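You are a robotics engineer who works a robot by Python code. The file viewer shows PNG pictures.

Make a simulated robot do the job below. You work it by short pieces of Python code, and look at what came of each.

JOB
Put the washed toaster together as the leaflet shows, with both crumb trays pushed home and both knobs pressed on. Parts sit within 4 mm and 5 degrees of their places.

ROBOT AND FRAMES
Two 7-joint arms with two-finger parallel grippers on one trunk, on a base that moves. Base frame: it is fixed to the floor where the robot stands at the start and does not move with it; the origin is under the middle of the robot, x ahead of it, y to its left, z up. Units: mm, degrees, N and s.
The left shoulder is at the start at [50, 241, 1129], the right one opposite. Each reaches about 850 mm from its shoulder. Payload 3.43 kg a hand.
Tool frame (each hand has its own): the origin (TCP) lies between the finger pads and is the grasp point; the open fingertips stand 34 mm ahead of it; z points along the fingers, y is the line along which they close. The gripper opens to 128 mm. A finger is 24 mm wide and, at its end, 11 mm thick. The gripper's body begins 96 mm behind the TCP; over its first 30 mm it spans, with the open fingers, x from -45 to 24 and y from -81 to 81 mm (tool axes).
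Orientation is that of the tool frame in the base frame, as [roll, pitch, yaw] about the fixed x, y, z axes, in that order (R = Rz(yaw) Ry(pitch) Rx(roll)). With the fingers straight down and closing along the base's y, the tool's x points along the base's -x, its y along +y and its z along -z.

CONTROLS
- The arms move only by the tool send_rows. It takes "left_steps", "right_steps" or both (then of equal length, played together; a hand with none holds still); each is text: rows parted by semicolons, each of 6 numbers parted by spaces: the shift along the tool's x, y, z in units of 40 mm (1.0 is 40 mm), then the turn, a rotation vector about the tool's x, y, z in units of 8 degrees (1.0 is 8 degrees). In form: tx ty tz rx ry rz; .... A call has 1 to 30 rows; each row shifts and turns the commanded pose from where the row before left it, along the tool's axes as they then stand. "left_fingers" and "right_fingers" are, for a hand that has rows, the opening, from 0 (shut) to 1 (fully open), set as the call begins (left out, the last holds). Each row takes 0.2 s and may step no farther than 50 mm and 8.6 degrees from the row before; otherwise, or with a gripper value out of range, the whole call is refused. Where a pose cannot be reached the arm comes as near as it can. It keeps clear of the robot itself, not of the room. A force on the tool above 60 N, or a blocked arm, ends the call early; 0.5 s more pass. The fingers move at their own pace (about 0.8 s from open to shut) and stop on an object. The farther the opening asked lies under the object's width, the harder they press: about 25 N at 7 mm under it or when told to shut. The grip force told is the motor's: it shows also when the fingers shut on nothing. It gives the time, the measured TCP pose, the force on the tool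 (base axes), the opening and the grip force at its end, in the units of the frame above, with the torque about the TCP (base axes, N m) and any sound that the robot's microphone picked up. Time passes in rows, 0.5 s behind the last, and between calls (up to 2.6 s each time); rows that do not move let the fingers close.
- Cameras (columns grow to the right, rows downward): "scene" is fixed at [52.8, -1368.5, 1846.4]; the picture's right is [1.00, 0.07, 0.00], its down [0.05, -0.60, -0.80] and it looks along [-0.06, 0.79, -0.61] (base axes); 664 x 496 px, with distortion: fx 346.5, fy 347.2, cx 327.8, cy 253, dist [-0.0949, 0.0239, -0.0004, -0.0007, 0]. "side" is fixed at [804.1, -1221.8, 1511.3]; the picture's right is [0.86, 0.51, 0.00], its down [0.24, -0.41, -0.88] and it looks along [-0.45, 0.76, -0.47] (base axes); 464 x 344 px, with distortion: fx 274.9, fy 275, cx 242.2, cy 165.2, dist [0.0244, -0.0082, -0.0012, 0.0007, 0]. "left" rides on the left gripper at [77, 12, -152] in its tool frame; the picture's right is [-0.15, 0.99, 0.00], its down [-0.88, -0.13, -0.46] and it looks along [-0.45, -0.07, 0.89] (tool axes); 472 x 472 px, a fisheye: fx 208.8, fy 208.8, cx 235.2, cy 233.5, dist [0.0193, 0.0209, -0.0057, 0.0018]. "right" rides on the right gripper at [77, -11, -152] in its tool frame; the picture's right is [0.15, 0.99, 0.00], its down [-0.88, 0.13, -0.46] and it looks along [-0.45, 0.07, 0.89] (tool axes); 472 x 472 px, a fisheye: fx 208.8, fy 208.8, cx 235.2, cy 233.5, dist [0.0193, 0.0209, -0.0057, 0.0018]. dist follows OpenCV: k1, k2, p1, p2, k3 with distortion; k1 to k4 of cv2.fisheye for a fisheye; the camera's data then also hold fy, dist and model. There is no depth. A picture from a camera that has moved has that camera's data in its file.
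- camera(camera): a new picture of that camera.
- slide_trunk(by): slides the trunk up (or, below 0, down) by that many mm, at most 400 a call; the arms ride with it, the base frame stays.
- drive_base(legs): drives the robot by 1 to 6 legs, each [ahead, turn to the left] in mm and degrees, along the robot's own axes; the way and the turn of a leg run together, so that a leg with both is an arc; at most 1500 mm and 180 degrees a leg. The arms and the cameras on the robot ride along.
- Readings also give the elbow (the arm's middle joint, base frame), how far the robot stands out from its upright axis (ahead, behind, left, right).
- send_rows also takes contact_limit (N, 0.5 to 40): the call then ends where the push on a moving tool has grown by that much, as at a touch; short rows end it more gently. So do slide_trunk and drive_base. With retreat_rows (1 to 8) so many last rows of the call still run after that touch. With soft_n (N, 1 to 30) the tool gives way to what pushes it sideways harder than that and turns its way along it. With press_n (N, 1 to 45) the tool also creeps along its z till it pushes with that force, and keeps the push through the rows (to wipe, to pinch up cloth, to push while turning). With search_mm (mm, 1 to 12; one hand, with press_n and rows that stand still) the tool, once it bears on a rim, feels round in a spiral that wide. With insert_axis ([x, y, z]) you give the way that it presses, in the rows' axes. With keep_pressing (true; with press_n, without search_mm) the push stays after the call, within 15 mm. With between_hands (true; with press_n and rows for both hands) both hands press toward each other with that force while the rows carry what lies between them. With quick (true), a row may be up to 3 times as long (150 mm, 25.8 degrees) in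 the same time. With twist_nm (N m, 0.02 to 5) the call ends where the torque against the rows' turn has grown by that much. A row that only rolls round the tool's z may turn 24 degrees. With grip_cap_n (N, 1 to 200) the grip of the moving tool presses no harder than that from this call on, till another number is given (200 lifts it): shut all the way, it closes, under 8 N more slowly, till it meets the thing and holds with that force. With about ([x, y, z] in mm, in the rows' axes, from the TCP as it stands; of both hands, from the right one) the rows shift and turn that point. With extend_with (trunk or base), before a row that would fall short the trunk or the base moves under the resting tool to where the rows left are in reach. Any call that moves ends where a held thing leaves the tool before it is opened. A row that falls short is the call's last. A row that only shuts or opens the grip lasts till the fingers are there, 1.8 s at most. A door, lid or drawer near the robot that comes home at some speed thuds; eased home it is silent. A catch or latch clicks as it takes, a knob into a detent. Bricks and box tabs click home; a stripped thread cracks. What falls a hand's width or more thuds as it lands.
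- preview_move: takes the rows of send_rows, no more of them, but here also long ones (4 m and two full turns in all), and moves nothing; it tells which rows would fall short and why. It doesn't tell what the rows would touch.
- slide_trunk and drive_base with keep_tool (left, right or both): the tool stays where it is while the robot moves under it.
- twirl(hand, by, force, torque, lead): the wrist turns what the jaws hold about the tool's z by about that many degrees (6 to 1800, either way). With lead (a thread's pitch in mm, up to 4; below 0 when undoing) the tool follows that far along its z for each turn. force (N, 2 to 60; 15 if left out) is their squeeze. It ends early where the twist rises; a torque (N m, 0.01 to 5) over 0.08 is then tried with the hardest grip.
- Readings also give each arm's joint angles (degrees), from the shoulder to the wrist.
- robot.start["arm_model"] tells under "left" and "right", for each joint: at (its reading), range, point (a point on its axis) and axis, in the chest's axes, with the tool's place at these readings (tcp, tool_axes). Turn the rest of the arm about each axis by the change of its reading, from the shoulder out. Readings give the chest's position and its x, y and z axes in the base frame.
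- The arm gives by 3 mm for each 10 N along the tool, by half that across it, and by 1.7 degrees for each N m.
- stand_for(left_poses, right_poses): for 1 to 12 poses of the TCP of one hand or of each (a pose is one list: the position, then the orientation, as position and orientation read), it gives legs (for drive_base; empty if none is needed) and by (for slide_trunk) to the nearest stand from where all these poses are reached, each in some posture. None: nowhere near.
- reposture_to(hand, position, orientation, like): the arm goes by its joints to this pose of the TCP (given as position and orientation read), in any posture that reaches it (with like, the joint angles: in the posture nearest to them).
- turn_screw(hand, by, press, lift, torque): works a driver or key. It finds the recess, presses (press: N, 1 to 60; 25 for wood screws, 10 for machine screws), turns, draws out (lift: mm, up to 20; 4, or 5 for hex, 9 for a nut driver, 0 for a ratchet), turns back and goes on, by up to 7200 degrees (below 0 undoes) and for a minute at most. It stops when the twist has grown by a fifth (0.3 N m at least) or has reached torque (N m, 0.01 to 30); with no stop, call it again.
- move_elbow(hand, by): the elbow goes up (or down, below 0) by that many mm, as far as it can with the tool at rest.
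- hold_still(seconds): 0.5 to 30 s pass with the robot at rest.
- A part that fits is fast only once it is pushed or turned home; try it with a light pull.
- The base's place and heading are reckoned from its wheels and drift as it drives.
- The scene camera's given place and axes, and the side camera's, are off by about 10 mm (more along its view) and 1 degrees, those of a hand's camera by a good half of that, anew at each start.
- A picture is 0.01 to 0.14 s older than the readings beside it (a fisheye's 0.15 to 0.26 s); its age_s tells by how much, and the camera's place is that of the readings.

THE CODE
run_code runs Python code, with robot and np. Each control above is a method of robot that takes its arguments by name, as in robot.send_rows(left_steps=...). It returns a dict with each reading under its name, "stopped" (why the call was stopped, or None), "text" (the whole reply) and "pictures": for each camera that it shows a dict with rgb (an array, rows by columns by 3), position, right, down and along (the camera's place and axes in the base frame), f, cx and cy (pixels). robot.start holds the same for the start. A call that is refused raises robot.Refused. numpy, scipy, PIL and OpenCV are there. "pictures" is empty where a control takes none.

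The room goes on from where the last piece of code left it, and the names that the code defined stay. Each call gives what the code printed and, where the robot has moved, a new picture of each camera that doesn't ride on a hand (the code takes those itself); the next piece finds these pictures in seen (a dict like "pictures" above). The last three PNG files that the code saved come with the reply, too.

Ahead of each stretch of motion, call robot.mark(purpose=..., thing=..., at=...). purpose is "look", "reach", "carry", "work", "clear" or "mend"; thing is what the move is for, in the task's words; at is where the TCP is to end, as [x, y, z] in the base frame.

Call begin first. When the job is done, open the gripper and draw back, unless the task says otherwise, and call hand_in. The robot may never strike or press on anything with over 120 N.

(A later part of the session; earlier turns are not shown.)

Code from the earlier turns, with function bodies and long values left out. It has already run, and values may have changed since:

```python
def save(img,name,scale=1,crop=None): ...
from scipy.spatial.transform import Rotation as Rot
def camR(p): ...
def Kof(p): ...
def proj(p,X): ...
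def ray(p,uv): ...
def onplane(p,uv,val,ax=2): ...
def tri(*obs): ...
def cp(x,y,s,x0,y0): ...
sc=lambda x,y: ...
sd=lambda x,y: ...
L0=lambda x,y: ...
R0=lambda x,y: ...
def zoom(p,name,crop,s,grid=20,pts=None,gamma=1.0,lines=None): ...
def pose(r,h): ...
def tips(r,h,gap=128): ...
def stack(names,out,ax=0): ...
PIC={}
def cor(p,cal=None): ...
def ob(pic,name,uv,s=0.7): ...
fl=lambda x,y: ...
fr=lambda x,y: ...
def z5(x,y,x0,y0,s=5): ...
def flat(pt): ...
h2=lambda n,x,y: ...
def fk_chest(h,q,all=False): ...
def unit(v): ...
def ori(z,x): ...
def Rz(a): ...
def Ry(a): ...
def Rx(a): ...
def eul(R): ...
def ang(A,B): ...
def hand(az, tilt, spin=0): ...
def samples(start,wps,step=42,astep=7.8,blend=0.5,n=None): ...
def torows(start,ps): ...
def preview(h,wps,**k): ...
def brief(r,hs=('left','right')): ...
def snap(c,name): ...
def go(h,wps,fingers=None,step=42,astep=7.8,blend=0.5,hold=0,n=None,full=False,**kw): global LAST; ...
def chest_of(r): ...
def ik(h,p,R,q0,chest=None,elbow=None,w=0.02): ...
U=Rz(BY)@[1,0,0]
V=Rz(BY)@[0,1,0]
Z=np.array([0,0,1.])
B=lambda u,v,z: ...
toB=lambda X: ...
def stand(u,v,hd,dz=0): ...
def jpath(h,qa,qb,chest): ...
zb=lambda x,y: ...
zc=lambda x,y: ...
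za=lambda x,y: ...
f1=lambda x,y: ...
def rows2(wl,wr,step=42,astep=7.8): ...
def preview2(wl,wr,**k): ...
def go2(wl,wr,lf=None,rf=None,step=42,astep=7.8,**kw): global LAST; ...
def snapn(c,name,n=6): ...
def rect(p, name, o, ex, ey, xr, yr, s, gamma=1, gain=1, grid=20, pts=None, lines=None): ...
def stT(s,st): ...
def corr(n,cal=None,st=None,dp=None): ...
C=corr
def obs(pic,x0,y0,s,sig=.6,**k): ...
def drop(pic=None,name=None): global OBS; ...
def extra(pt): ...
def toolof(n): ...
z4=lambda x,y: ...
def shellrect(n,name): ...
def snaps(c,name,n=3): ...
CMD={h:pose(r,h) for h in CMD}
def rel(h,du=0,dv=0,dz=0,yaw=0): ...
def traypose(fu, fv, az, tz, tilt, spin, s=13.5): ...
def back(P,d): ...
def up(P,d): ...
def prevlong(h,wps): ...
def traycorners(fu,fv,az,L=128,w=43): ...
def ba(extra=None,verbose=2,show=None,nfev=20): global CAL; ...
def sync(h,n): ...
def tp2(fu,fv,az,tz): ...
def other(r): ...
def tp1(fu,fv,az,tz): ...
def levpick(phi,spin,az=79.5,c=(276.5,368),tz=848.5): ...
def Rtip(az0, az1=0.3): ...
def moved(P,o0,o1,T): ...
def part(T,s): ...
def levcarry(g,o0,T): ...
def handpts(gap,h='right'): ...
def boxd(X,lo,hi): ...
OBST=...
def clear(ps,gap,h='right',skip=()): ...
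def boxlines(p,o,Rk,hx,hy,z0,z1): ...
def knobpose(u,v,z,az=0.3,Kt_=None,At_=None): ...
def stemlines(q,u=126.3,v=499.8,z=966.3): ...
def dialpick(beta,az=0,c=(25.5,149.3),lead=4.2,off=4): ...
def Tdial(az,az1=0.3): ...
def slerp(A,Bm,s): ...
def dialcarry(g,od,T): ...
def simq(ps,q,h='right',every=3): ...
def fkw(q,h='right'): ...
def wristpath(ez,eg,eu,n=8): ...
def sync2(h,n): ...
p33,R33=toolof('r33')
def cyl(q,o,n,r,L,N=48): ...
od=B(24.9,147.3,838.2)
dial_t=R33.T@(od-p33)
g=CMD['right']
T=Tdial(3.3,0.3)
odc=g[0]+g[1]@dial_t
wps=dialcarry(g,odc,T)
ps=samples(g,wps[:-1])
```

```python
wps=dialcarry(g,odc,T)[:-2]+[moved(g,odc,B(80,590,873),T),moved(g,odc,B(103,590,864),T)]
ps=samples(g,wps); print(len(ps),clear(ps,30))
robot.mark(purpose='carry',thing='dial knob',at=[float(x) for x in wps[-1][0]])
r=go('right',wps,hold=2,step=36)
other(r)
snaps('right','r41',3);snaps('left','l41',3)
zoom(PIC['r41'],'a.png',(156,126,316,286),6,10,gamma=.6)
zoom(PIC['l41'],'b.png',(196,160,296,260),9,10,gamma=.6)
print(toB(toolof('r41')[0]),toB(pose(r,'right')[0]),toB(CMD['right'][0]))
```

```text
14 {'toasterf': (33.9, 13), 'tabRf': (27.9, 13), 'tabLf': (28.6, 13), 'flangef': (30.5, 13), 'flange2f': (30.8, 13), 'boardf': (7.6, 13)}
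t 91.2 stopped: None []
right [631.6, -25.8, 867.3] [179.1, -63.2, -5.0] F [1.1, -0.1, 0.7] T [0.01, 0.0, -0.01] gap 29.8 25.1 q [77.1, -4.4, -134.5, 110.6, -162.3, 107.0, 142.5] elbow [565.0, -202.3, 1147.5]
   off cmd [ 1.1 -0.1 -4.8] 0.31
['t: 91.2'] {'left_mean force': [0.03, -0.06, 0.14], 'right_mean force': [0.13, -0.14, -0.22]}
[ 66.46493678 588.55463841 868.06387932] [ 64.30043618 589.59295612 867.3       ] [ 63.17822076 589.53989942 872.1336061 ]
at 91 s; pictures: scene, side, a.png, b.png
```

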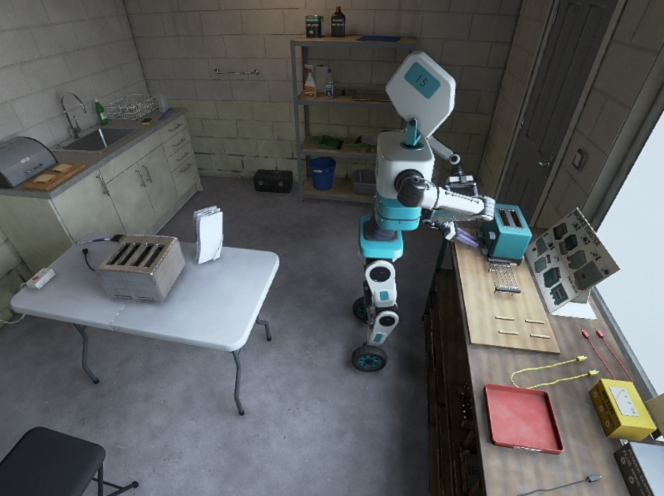

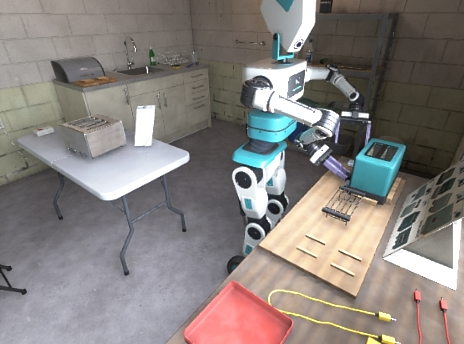

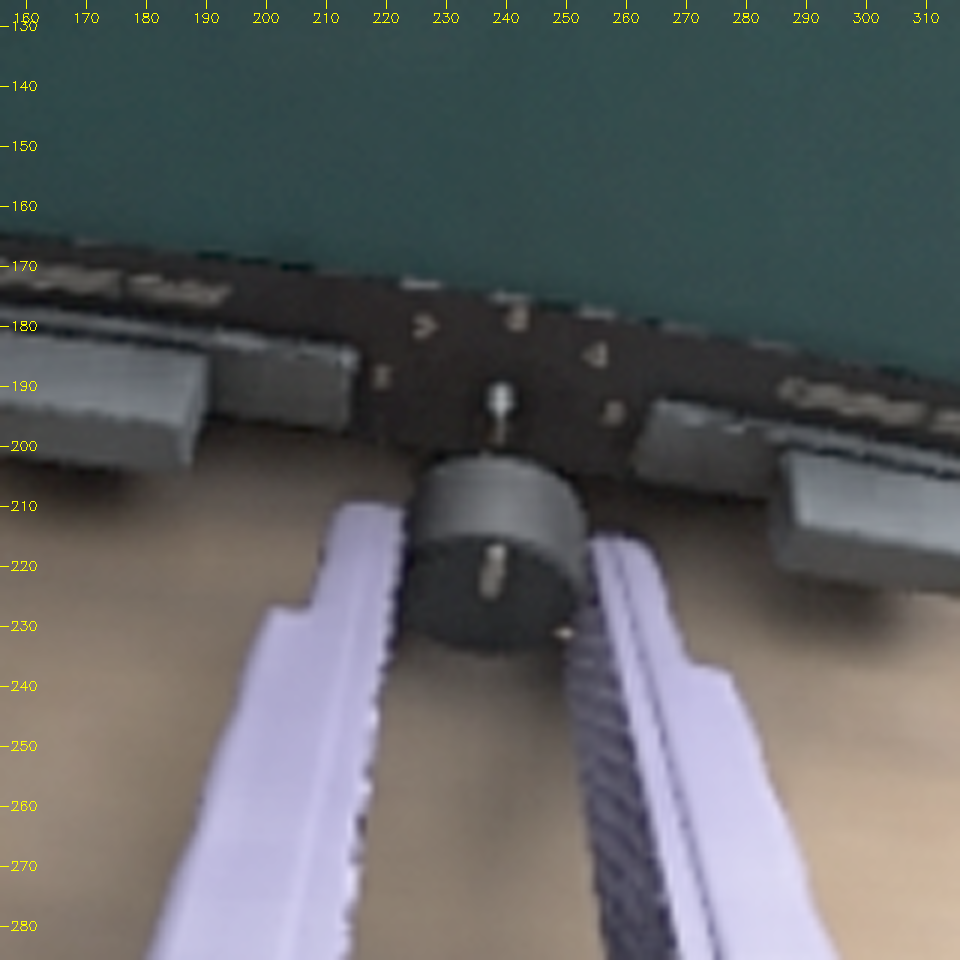

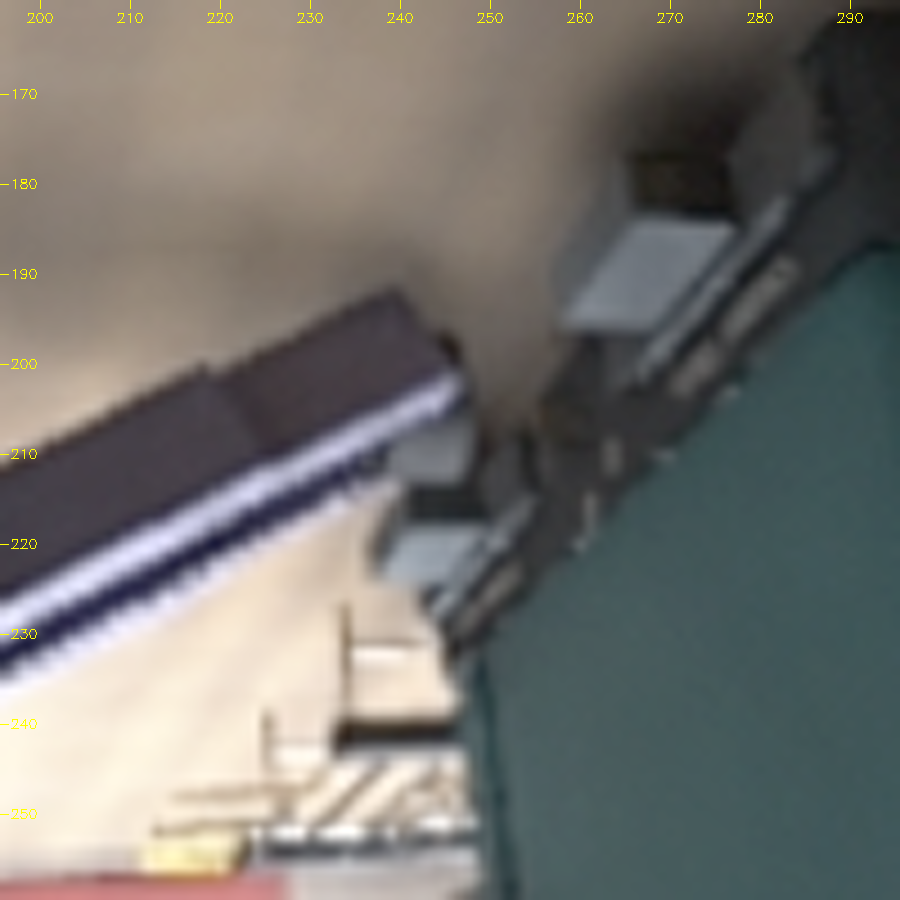

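```python
p41,R41=toolof('r41')
ax_t=R33.T@np.array([0,0,1.])   # from back face to front face, tool frame
ob=p41+R41@dial_t; a=R41@ax_t
print('dial back',toB(ob),'axis',a@U,a@V,a[2])
def circ(c,a,r,n=40):
    e1=np.cross(a,[0,0,1.]);e1/=np.linalg.norm(e1);e2=np.cross(a,e1)
    t=np.linspace(0,2*np.pi,n);return c+r*(np.outer(np.cos(t),e1)+np.outer(np.sin(t),e2))
for n,f,crop,s in(('r41','a.png',(204,170,274,240),13),('l41','b.png',(226,180,276,230),18)):
    q=C(n)
    L=[proj(q,circ(ob,a,15)),proj(q,circ(ob+17*a,a,15)),proj(q,circ(B(123.7,589.8,862.5),U,3)),proj(q,circ(B(132.5,589.8,862.5),U,3))]
    im=PIC[n].get('rgbf',PIC[n]['rgb'])
    im=np.clip(255*(np.clip(im/255.*1.5,0,1))**.6,0,255).astype(np.uint8)
    zoom(im,f,crop,s,5,lines=L)
    if n=='l41': zoom(im,'c.png',crop,s,5)
```

```text
dial back [106.32291652 588.96628506 860.10691131] axis -0.9999335286615602 -0.011487480927847555 -0.0009879475555408957
at 91 s; pictures: a.png, b.png, c.png
```

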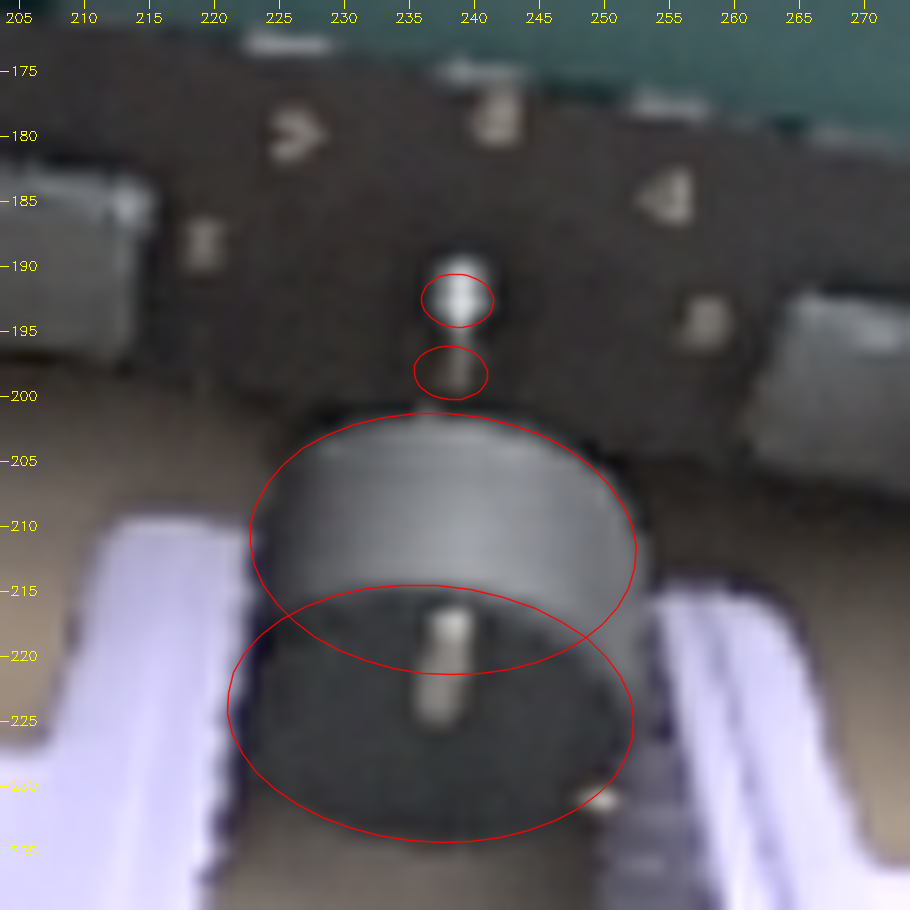

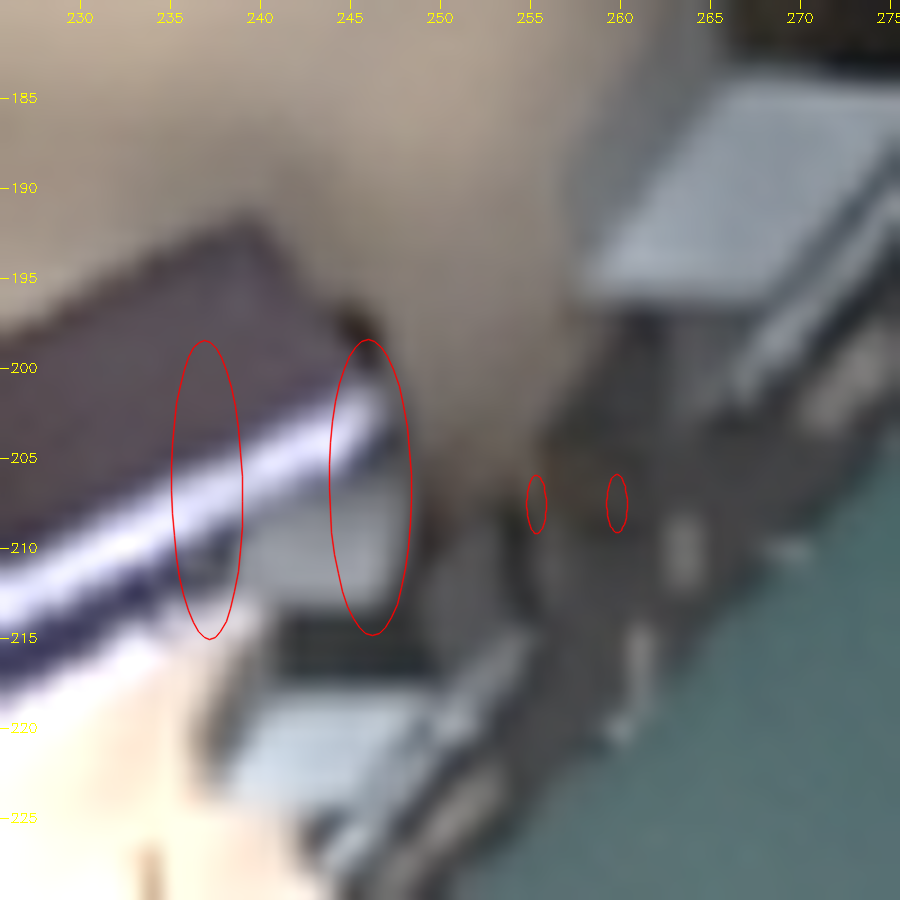

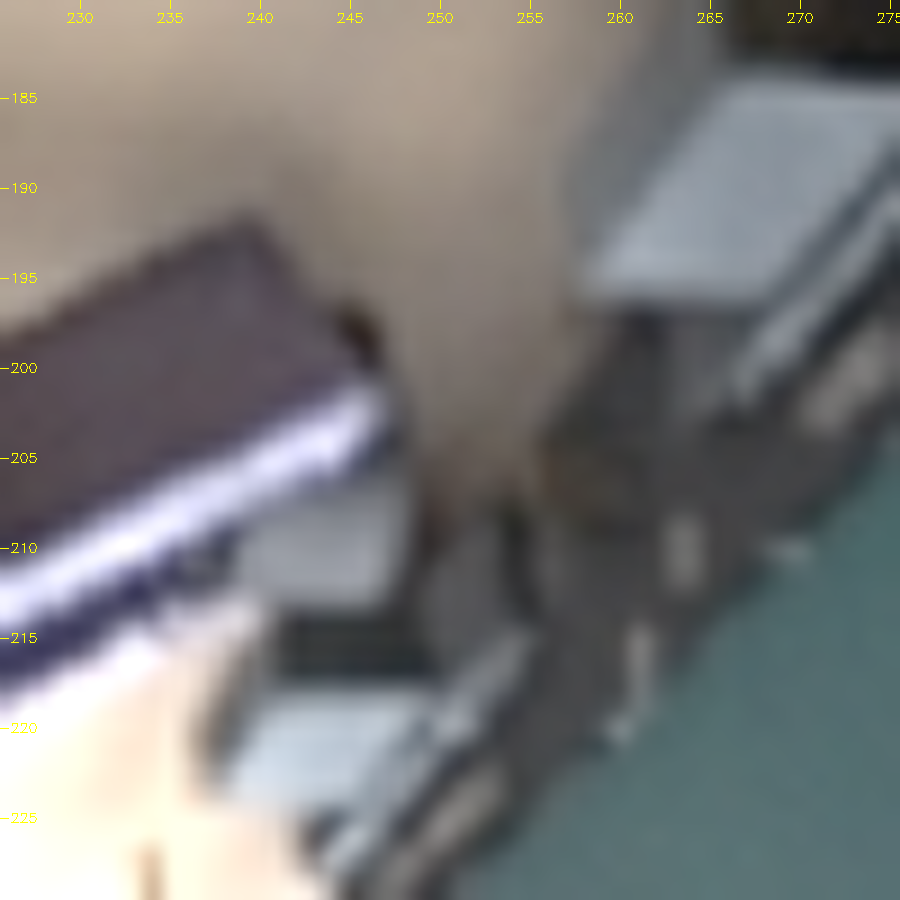

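```python
snaps('left','l42',12);snaps('right','r42',8)
im=PIC['l42']['rgbf']; a=np.clip((im-5)/40.,0,1); a=(255*a).astype(np.uint8)
zoom(a,'b.png',(238,190,272,224),26,2)
q=C('r42')
rect(q,'a.png',B(132.5,0,0),V,Z,(625,555),(835,892),14,gamma=.7,gain=2.2,grid=5)
im=PIC['r42']['rgbf']; a=np.clip((im-10)/70.,0,1); a=(255*a).astype(np.uint8)
zoom(a,'c.png',(222,180,256,214),26,2)
print(toB(C('l42')['position']),toB(q['position']))
```

```text
[  -3.96457421  925.64493823 1003.44966415] [ -36.2915123   603.28856469 1014.91554719]
at 91 s; pictures: b.png, a.png, c.png
```

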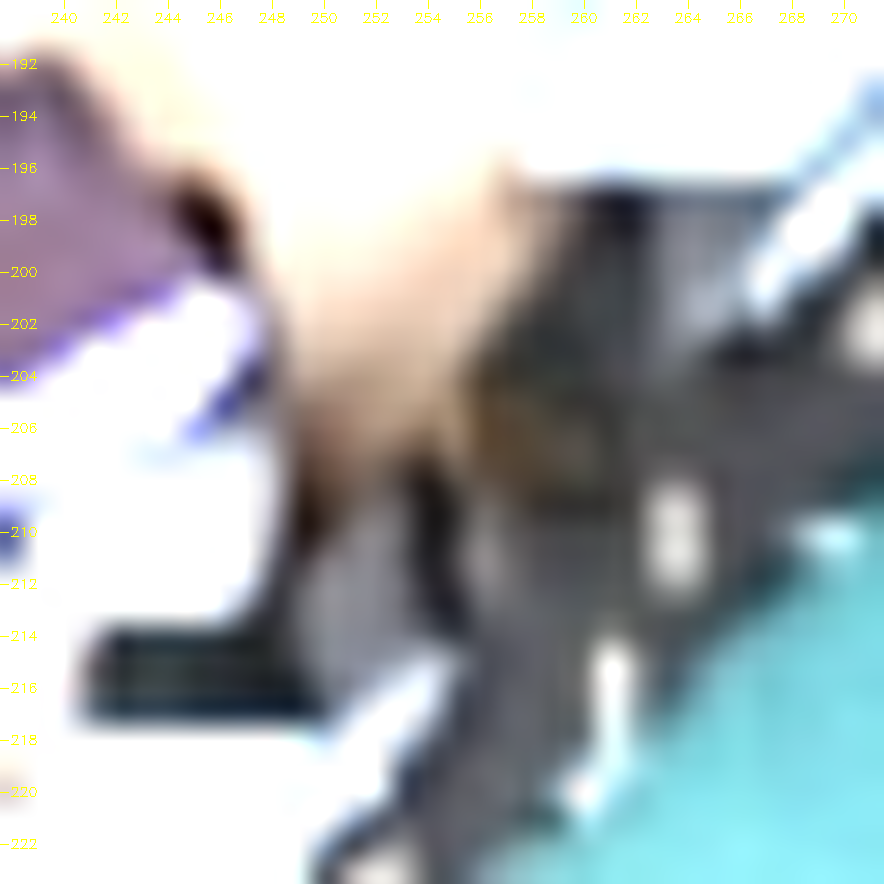

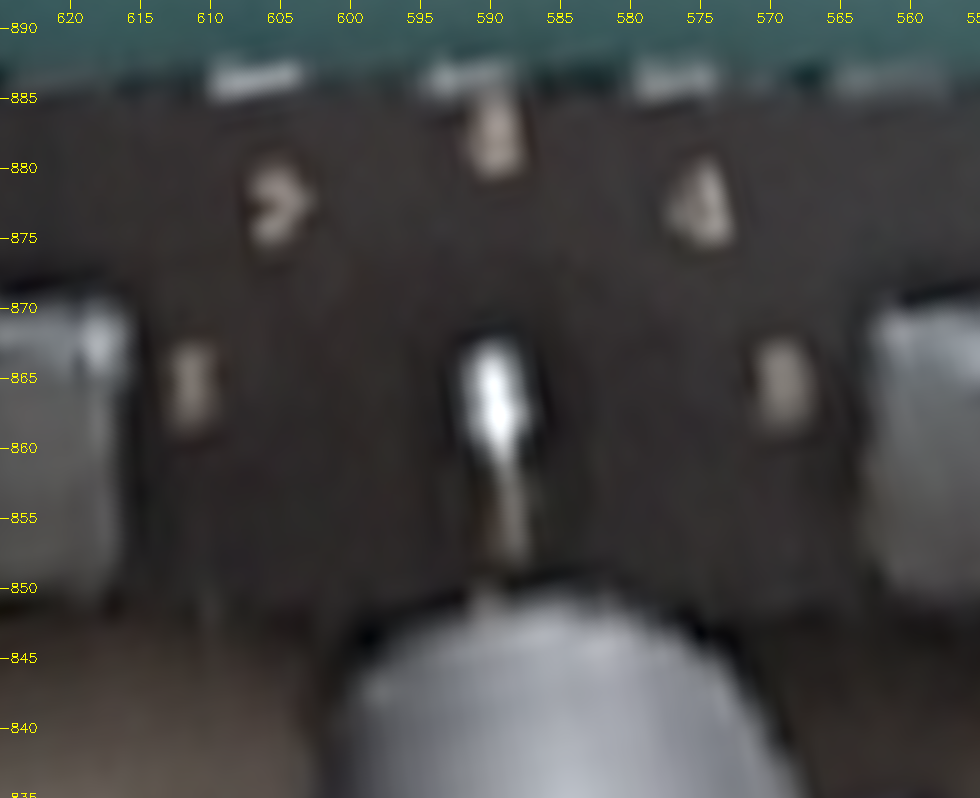

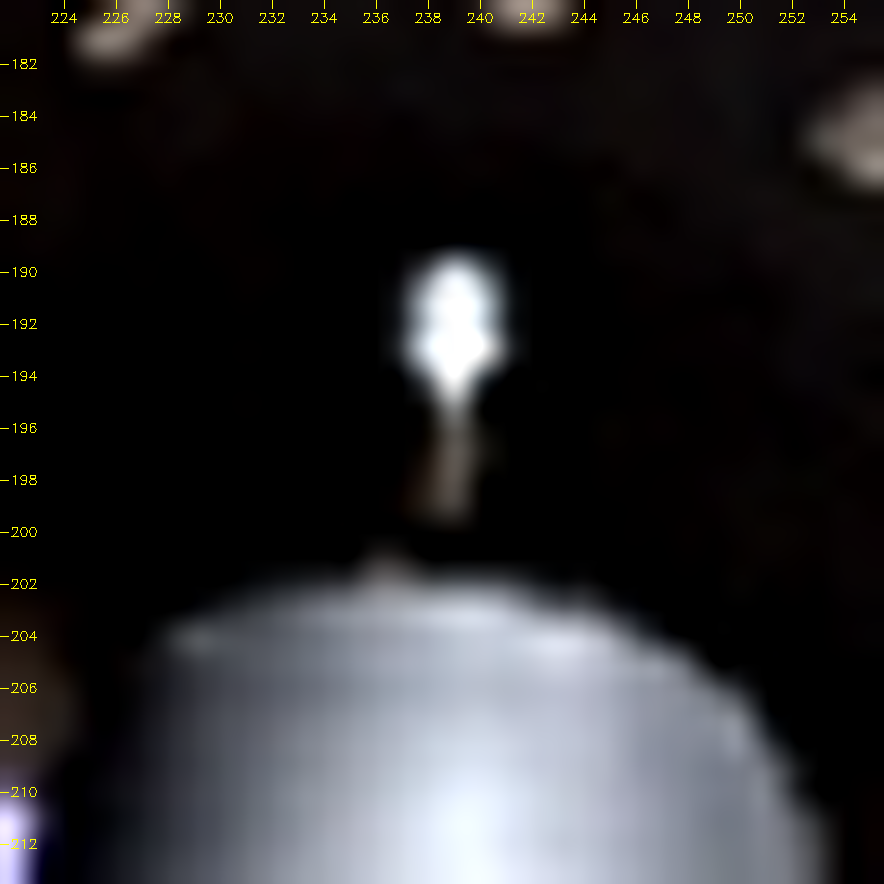

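```python
sync2('right','r42')
w=[rel('right',5,1.3,4.0),rel('right',12,1.5,4.5)]
robot.mark(purpose='carry',thing='dial knob',at=[float(x) for x in w[-1][0]])
r=go('right',w,n=2,hold=2)
snaps('right','r43',6);snaps('left','l43',10)
p43,R43=toolof('r43');print(toB(p43),toB(pose(r,'right')[0]))
ob=p43+R43@dial_t; a=R43@ax_t;print(toB(ob),a@V,a[2])
q=C('r43')
im=PIC['r43']['rgbf'];im=np.clip(255*(np.clip(im/255.*1.5,0,1))**.6,0,255).astype(np.uint8)
zoom(im,'a.png',(204,174,274,244),13,5,lines=[proj(q,circ(ob,a,15)),proj(q,circ(ob+17*a,a,15))])
im=PIC['l43']['rgbf']; a_=np.clip((im-5)/70.,0,1)**.8; a_=(255*a_).astype(np.uint8)
zoom(a_,'b.png',(238,190,272,224),26,2)
rect(q,'c.png',B(132.5,0,0),V,Z,(625,555),(835,892),14,gamma=.7,gain=2.2,grid=5)
```

```text
t 92.1 stopped: None []
right [643.0, -26.9, 871.8] [179.1, -63.2, -5.0] F [1.3, 0.6, 0.5] T [0.01, 0.01, -0.03] gap 29.8 25.1 q [78.4, -3.5, -133.8, 110.3, -162.0, 105.4, 141.5] elbow [571.8, -207.8, 1154.0]
   off cmd [-1.7 -0.7 -0.4] 0.07
[ 75.67117913 589.31656781 872.22261834] [ 75.75255646 589.73058272 871.8       ]
[115.52517264 589.7390723  864.24627623] -0.011882330743528919 -0.000501132925474797
at 92 s; pictures: scene, side, a.png, b.png, c.png
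```

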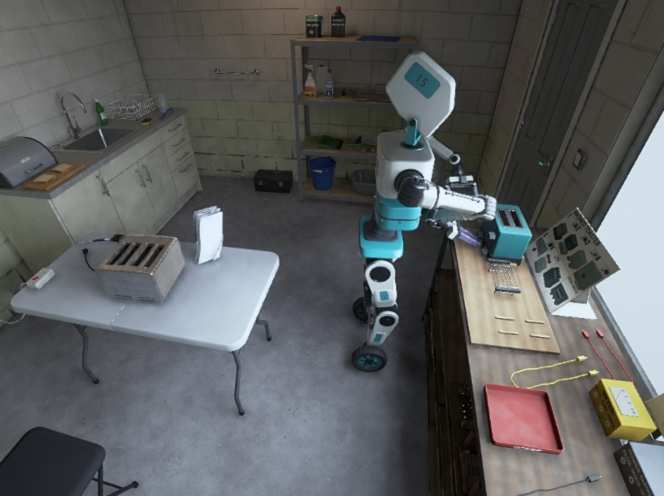

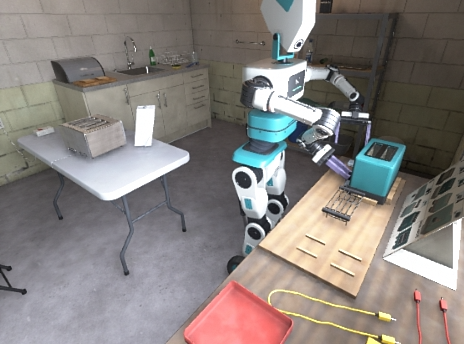

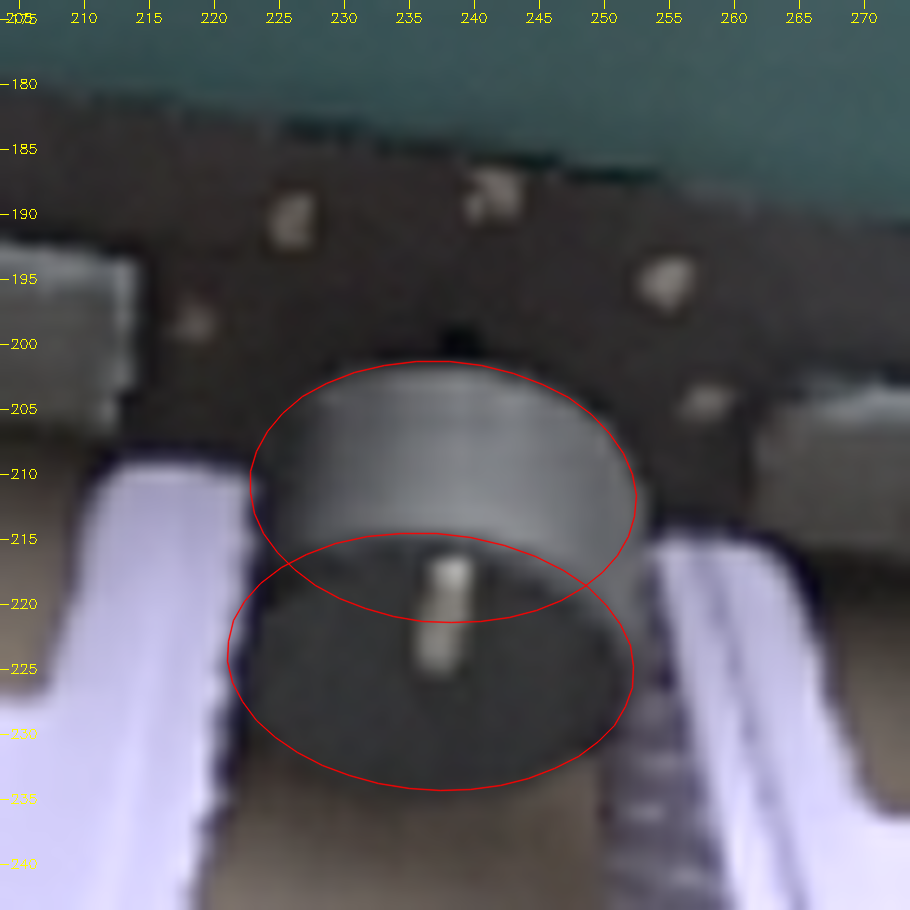

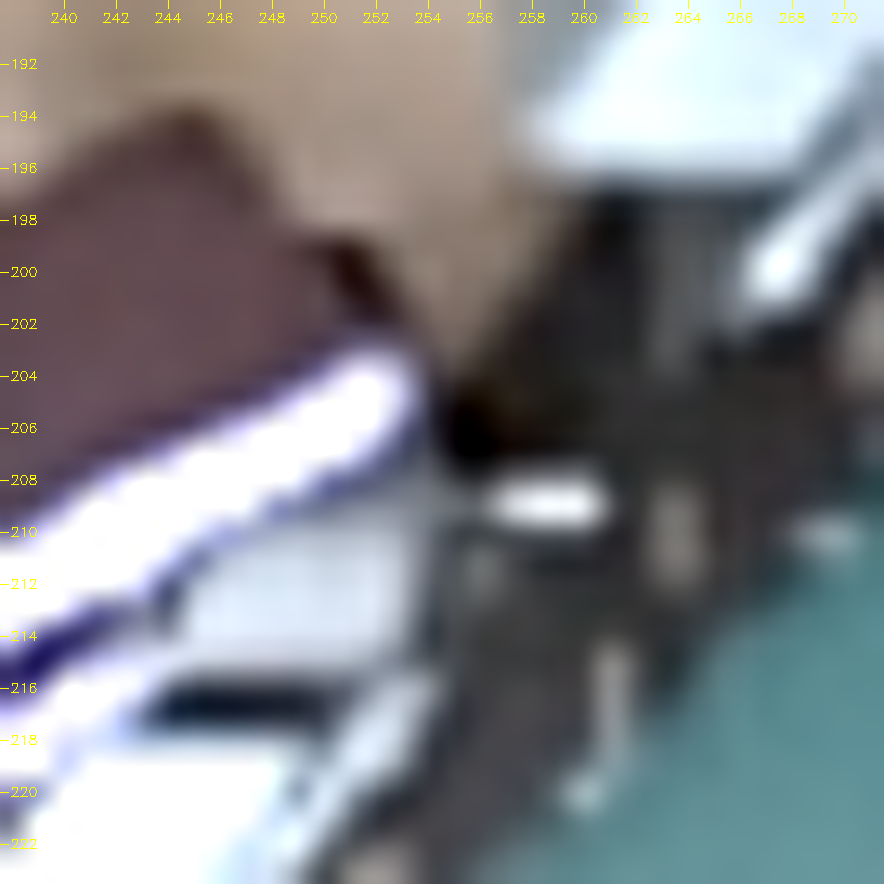

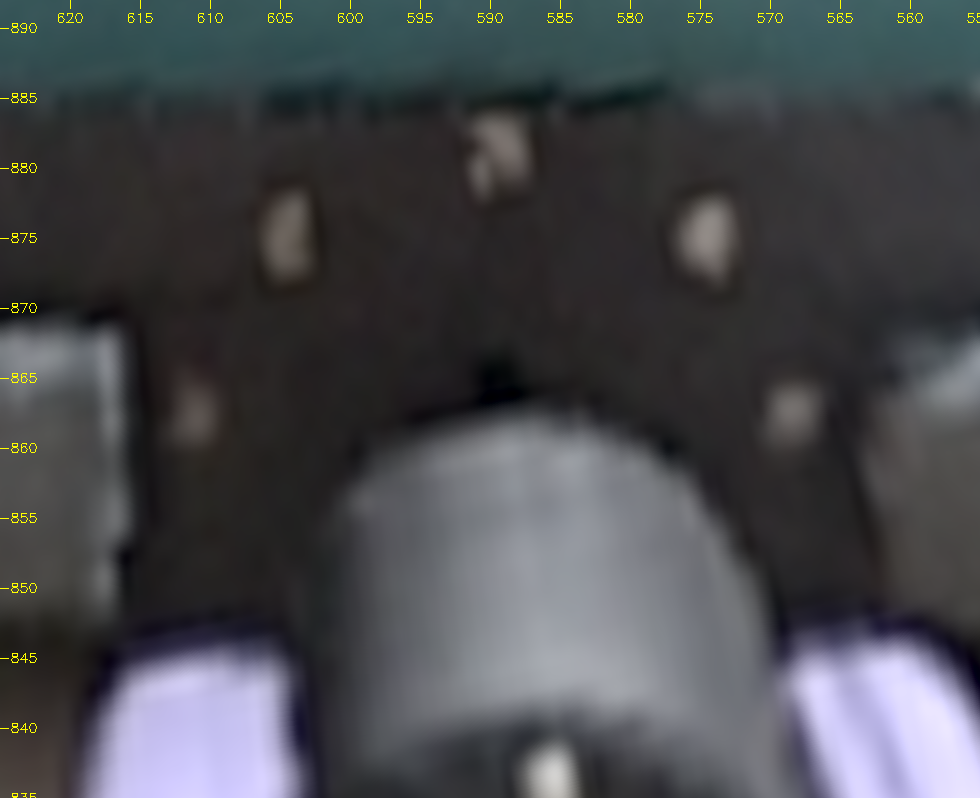

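```python
w=[rel('right',4,0.5,0),rel('right',17,0.6,0)]
robot.mark(purpose='work',thing='dial knob',at=[float(x) for x in w[-1][0]])
r=go('right',w,step=2.5,contact_limit=7,full=True)
snaps('right','r44',4);snaps('left','l44',8)
p44,R44=toolof('r44');print(toB(p44),toB(pose(r,'right')[0]),toB(p44+R44@dial_t))
im=PIC['r44']['rgbf'];im=np.clip(255*(np.clip(im/255.*1.5,0,1))**.6,0,255).astype(np.uint8)
zoom(im,'a.png',(204,174,274,244),13,5)
im=PIC['l44']['rgbf']; a_=np.clip((im-5)/70.,0,1)**.8; a_=(255*a_).astype(np.uint8)
zoom(a_,'b.png',(238,190,272,224),26,2)
```

```text
t: 93.9
left_position: [621.1, 154.6, 958.5]
left_orientation: [179.6, 47.9, 102.0]
left_contact_force: [0.0, -0.1, -0.4]
left_wrist_torque: [-0.01, -0.02, 0.0]
left_finger_gap: 128.4
left_finger_force: 0.0
left_joint angles: [71.8, 72.1, -91.8, 118.8, 111.8, -37.9, -50.9]
left_elbow: [376.9, 532.1, 1192.4]
right_position: [659.9, -28.6, 871.6]
right_orientation: [179.1, -63.1, -5.1]
right_contact_force: [-2.6, 1.5, -0.3]
right_wrist_torque: [-0.03, 0.03, -0.09]
right_finger_gap: 29.8
right_finger_force: 25.0
right_joint angles: [80.1, -2.9, -134.1, 108.8, -161.2, 102.2, 141.1]
right_elbow: [571.4, -212.1, 1163.3]
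right joints allow a turn about the tool's z of: [30.0, -330.0]
trunk travel left (down, up): [-401.0, 1.0]
robot x, y, heading: [219.2, -0.2, 0.3]
stands out: [482.0, 280.0, 593.0, 299.0]
chest position: [219.8, 0.3, 1229.4]
chest axes: [[1.0, 0.0028, 0.0005], [-0.0028, 1.0, 0.0], [-0.0005, 0.0, 1.0]]
heard: snap
[ 91.19704273 589.01879802 872.99228092] [ 92.73730665 589.86571519 871.6       ] [131.02679926 589.31277816 864.89009529]
at 94 s; pictures: scene, side, a.png, b.png
```

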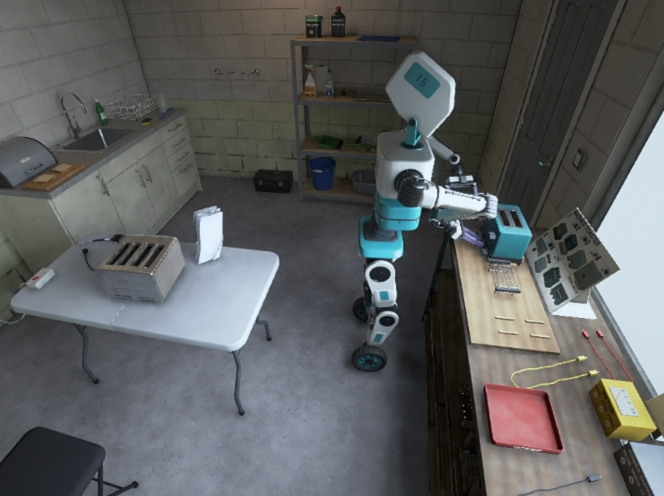

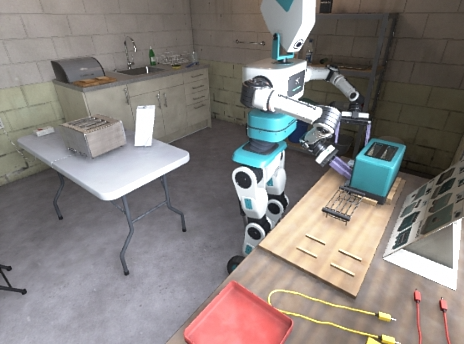

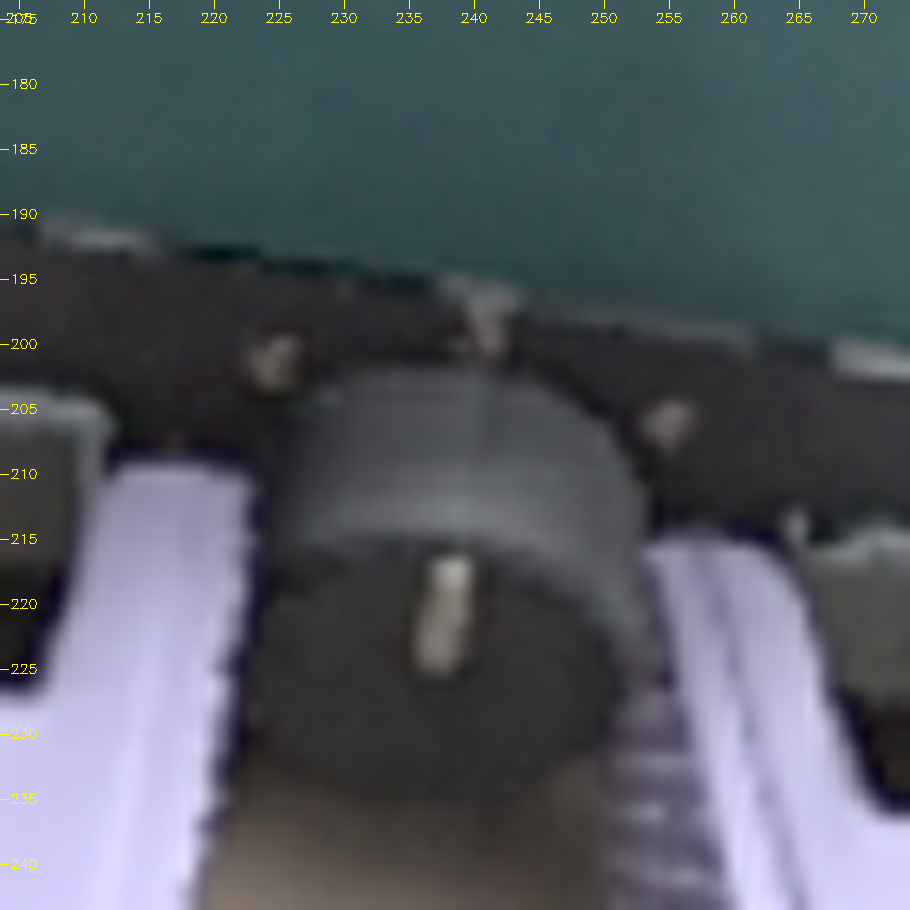

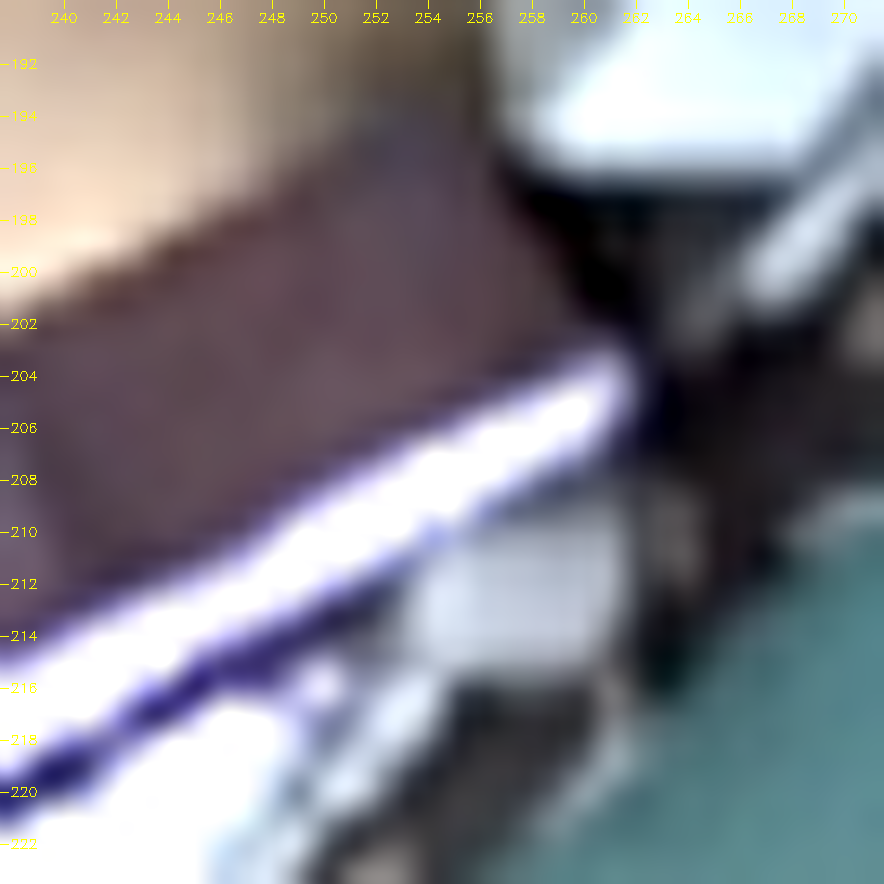

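```python
w=[rel('right',-3.0,0,0)]
robot.mark(purpose='work',thing='dial knob',at=[float(x) for x in w[-1][0]])
r=go('right',w,step=1.0,hold=2,contact_limit=7)
other(r)
snaps('right','r45',4);snaps('left','l45',8)
im=PIC['r45']['rgbf'];im=np.clip(255*(np.clip(im/255.*1.5,0,1))**.6,0,255).astype(np.uint8)
zoom(im,'a.png',(204,174,274,244),13,5)
im=PIC['l45']['rgbf']; a_=np.clip((im-5)/70.,0,1)**.8; a_=(255*a_).astype(np.uint8)
zoom(a_,'b.png',(238,190,272,224),26,2)
```

```text
t 95.0 stopped: None []
right [660.0, -28.4, 871.5] [179.0, -63.2, -5.4] F [2.7, -0.7, -0.9] T [0.0, 0.0, -0.23] gap 29.8 24.9 q [79.9, -3.1, -134.0, 108.6, -161.1, 102.6, 141.1] elbow [575.9, -208.3, 1162.0]
   off cmd [ 1.3 -1.2 -0.7] 0.43
['t: 95.0'] {'left_mean force': [-0.09, 0.06, -0.04], 'right_mean force': [1.74, -1.2, -0.4]}
at 95 s; pictures: scene, side, a.png, b.png
```

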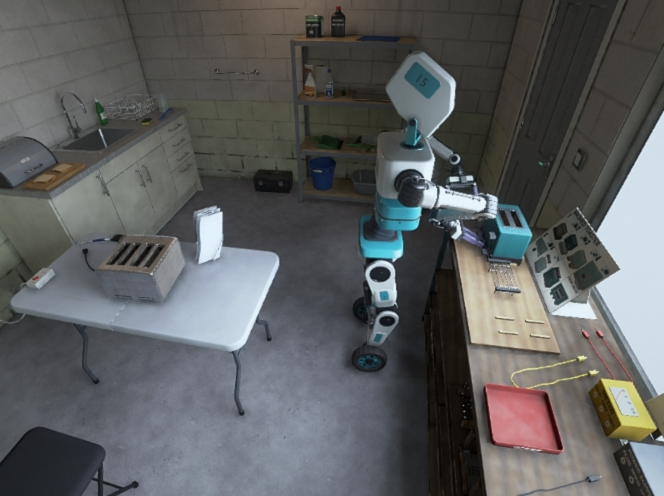

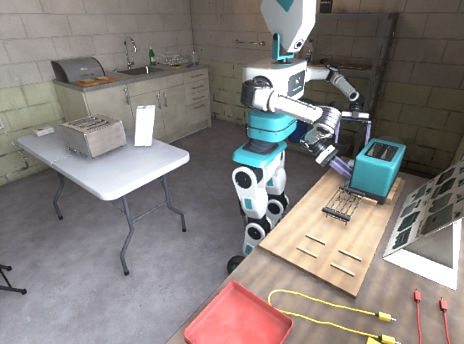

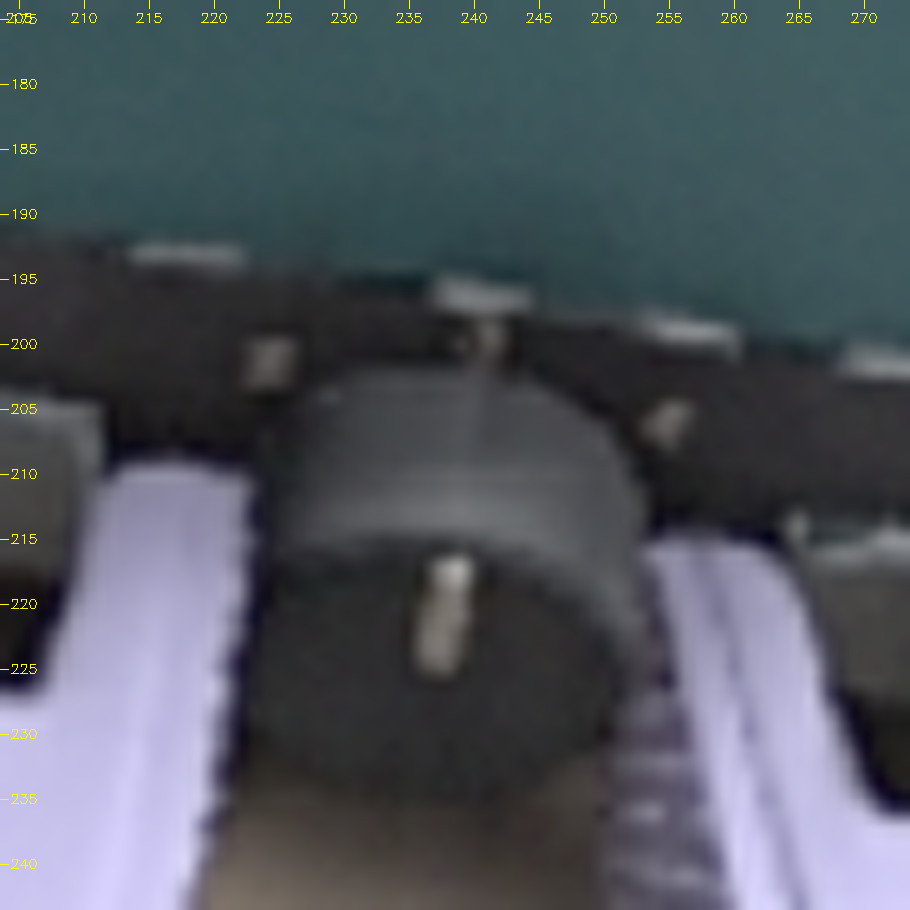

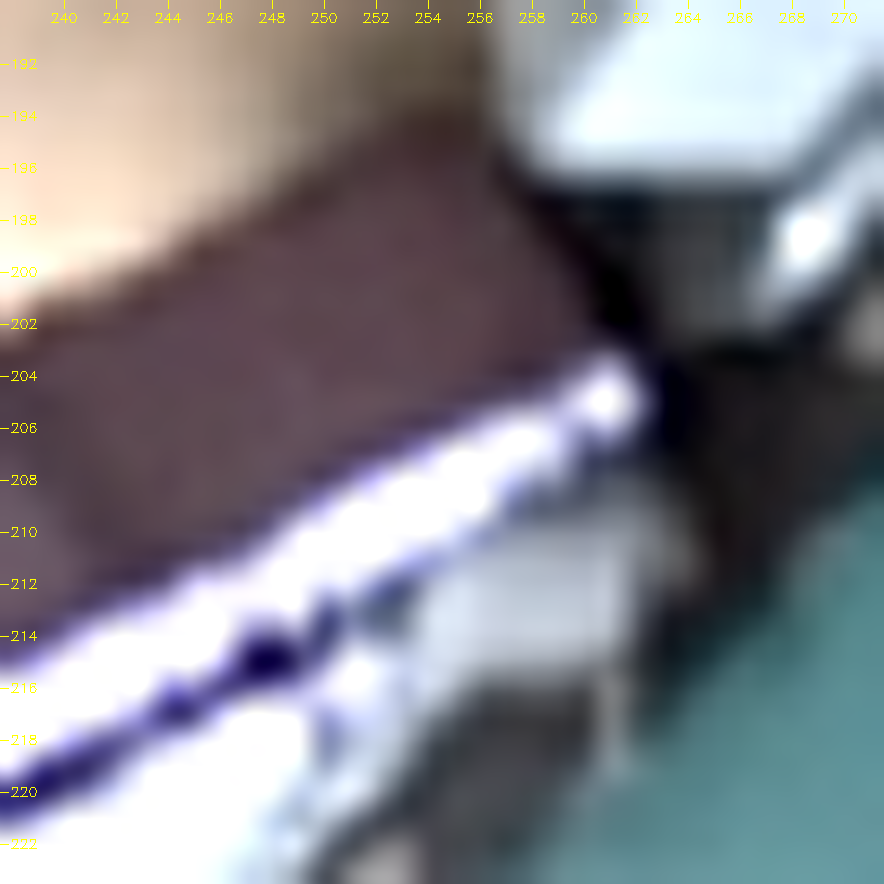

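```python
for n in ['r13','r5','r25','r28','r22']:
    q=C(n);print(n,toB(q['position']).round(),np.round([q['along']@U,q['along']@V,q['along'][2]],2))
def crop_on(n,lo,hi,f,size=900,gamma=.8):
    q=C(n);P=np.array([B(u,v,z) for u in(lo[0],hi[0]) for v in(lo[1],hi[1]) for z in(lo[2],hi[2])]);uv=proj(q,P)
    x0,y0=np.maximum(uv.min(0)-4,0).astype(int);x1,y1=np.minimum(uv.max(0)+4,472).astype(int)
    s=int(size/max(x1-x0,y1-y0));zoom(PIC[n].get('rgbf',PIC[n]['rgb']).astype(np.uint8),f,(x0,y0,x1,y1),s,10,gamma=gamma)
for n,f in(('r13','a.png'),('r25','b.png'),('r28','c.png')): crop_on(n,(105,230,838),(220,440,892),f,1100)
```

```text
r13 [  35.  311. 1105.] [ 0.07 -0.17 -0.98]
r5 [ 263.  143. 1188.] [-0.45 -0.07 -0.89]
r25 [ 251.  156. 1001.] [ 0.1   0.88 -0.47]
r28 [ -5. 326. 981.] [ 0.47  0.88 -0.06]
r22 [   4.  527. 1063.] [-0.16 -0.07 -0.98]
at 95 s; pictures: a.png, b.png, c.png
```

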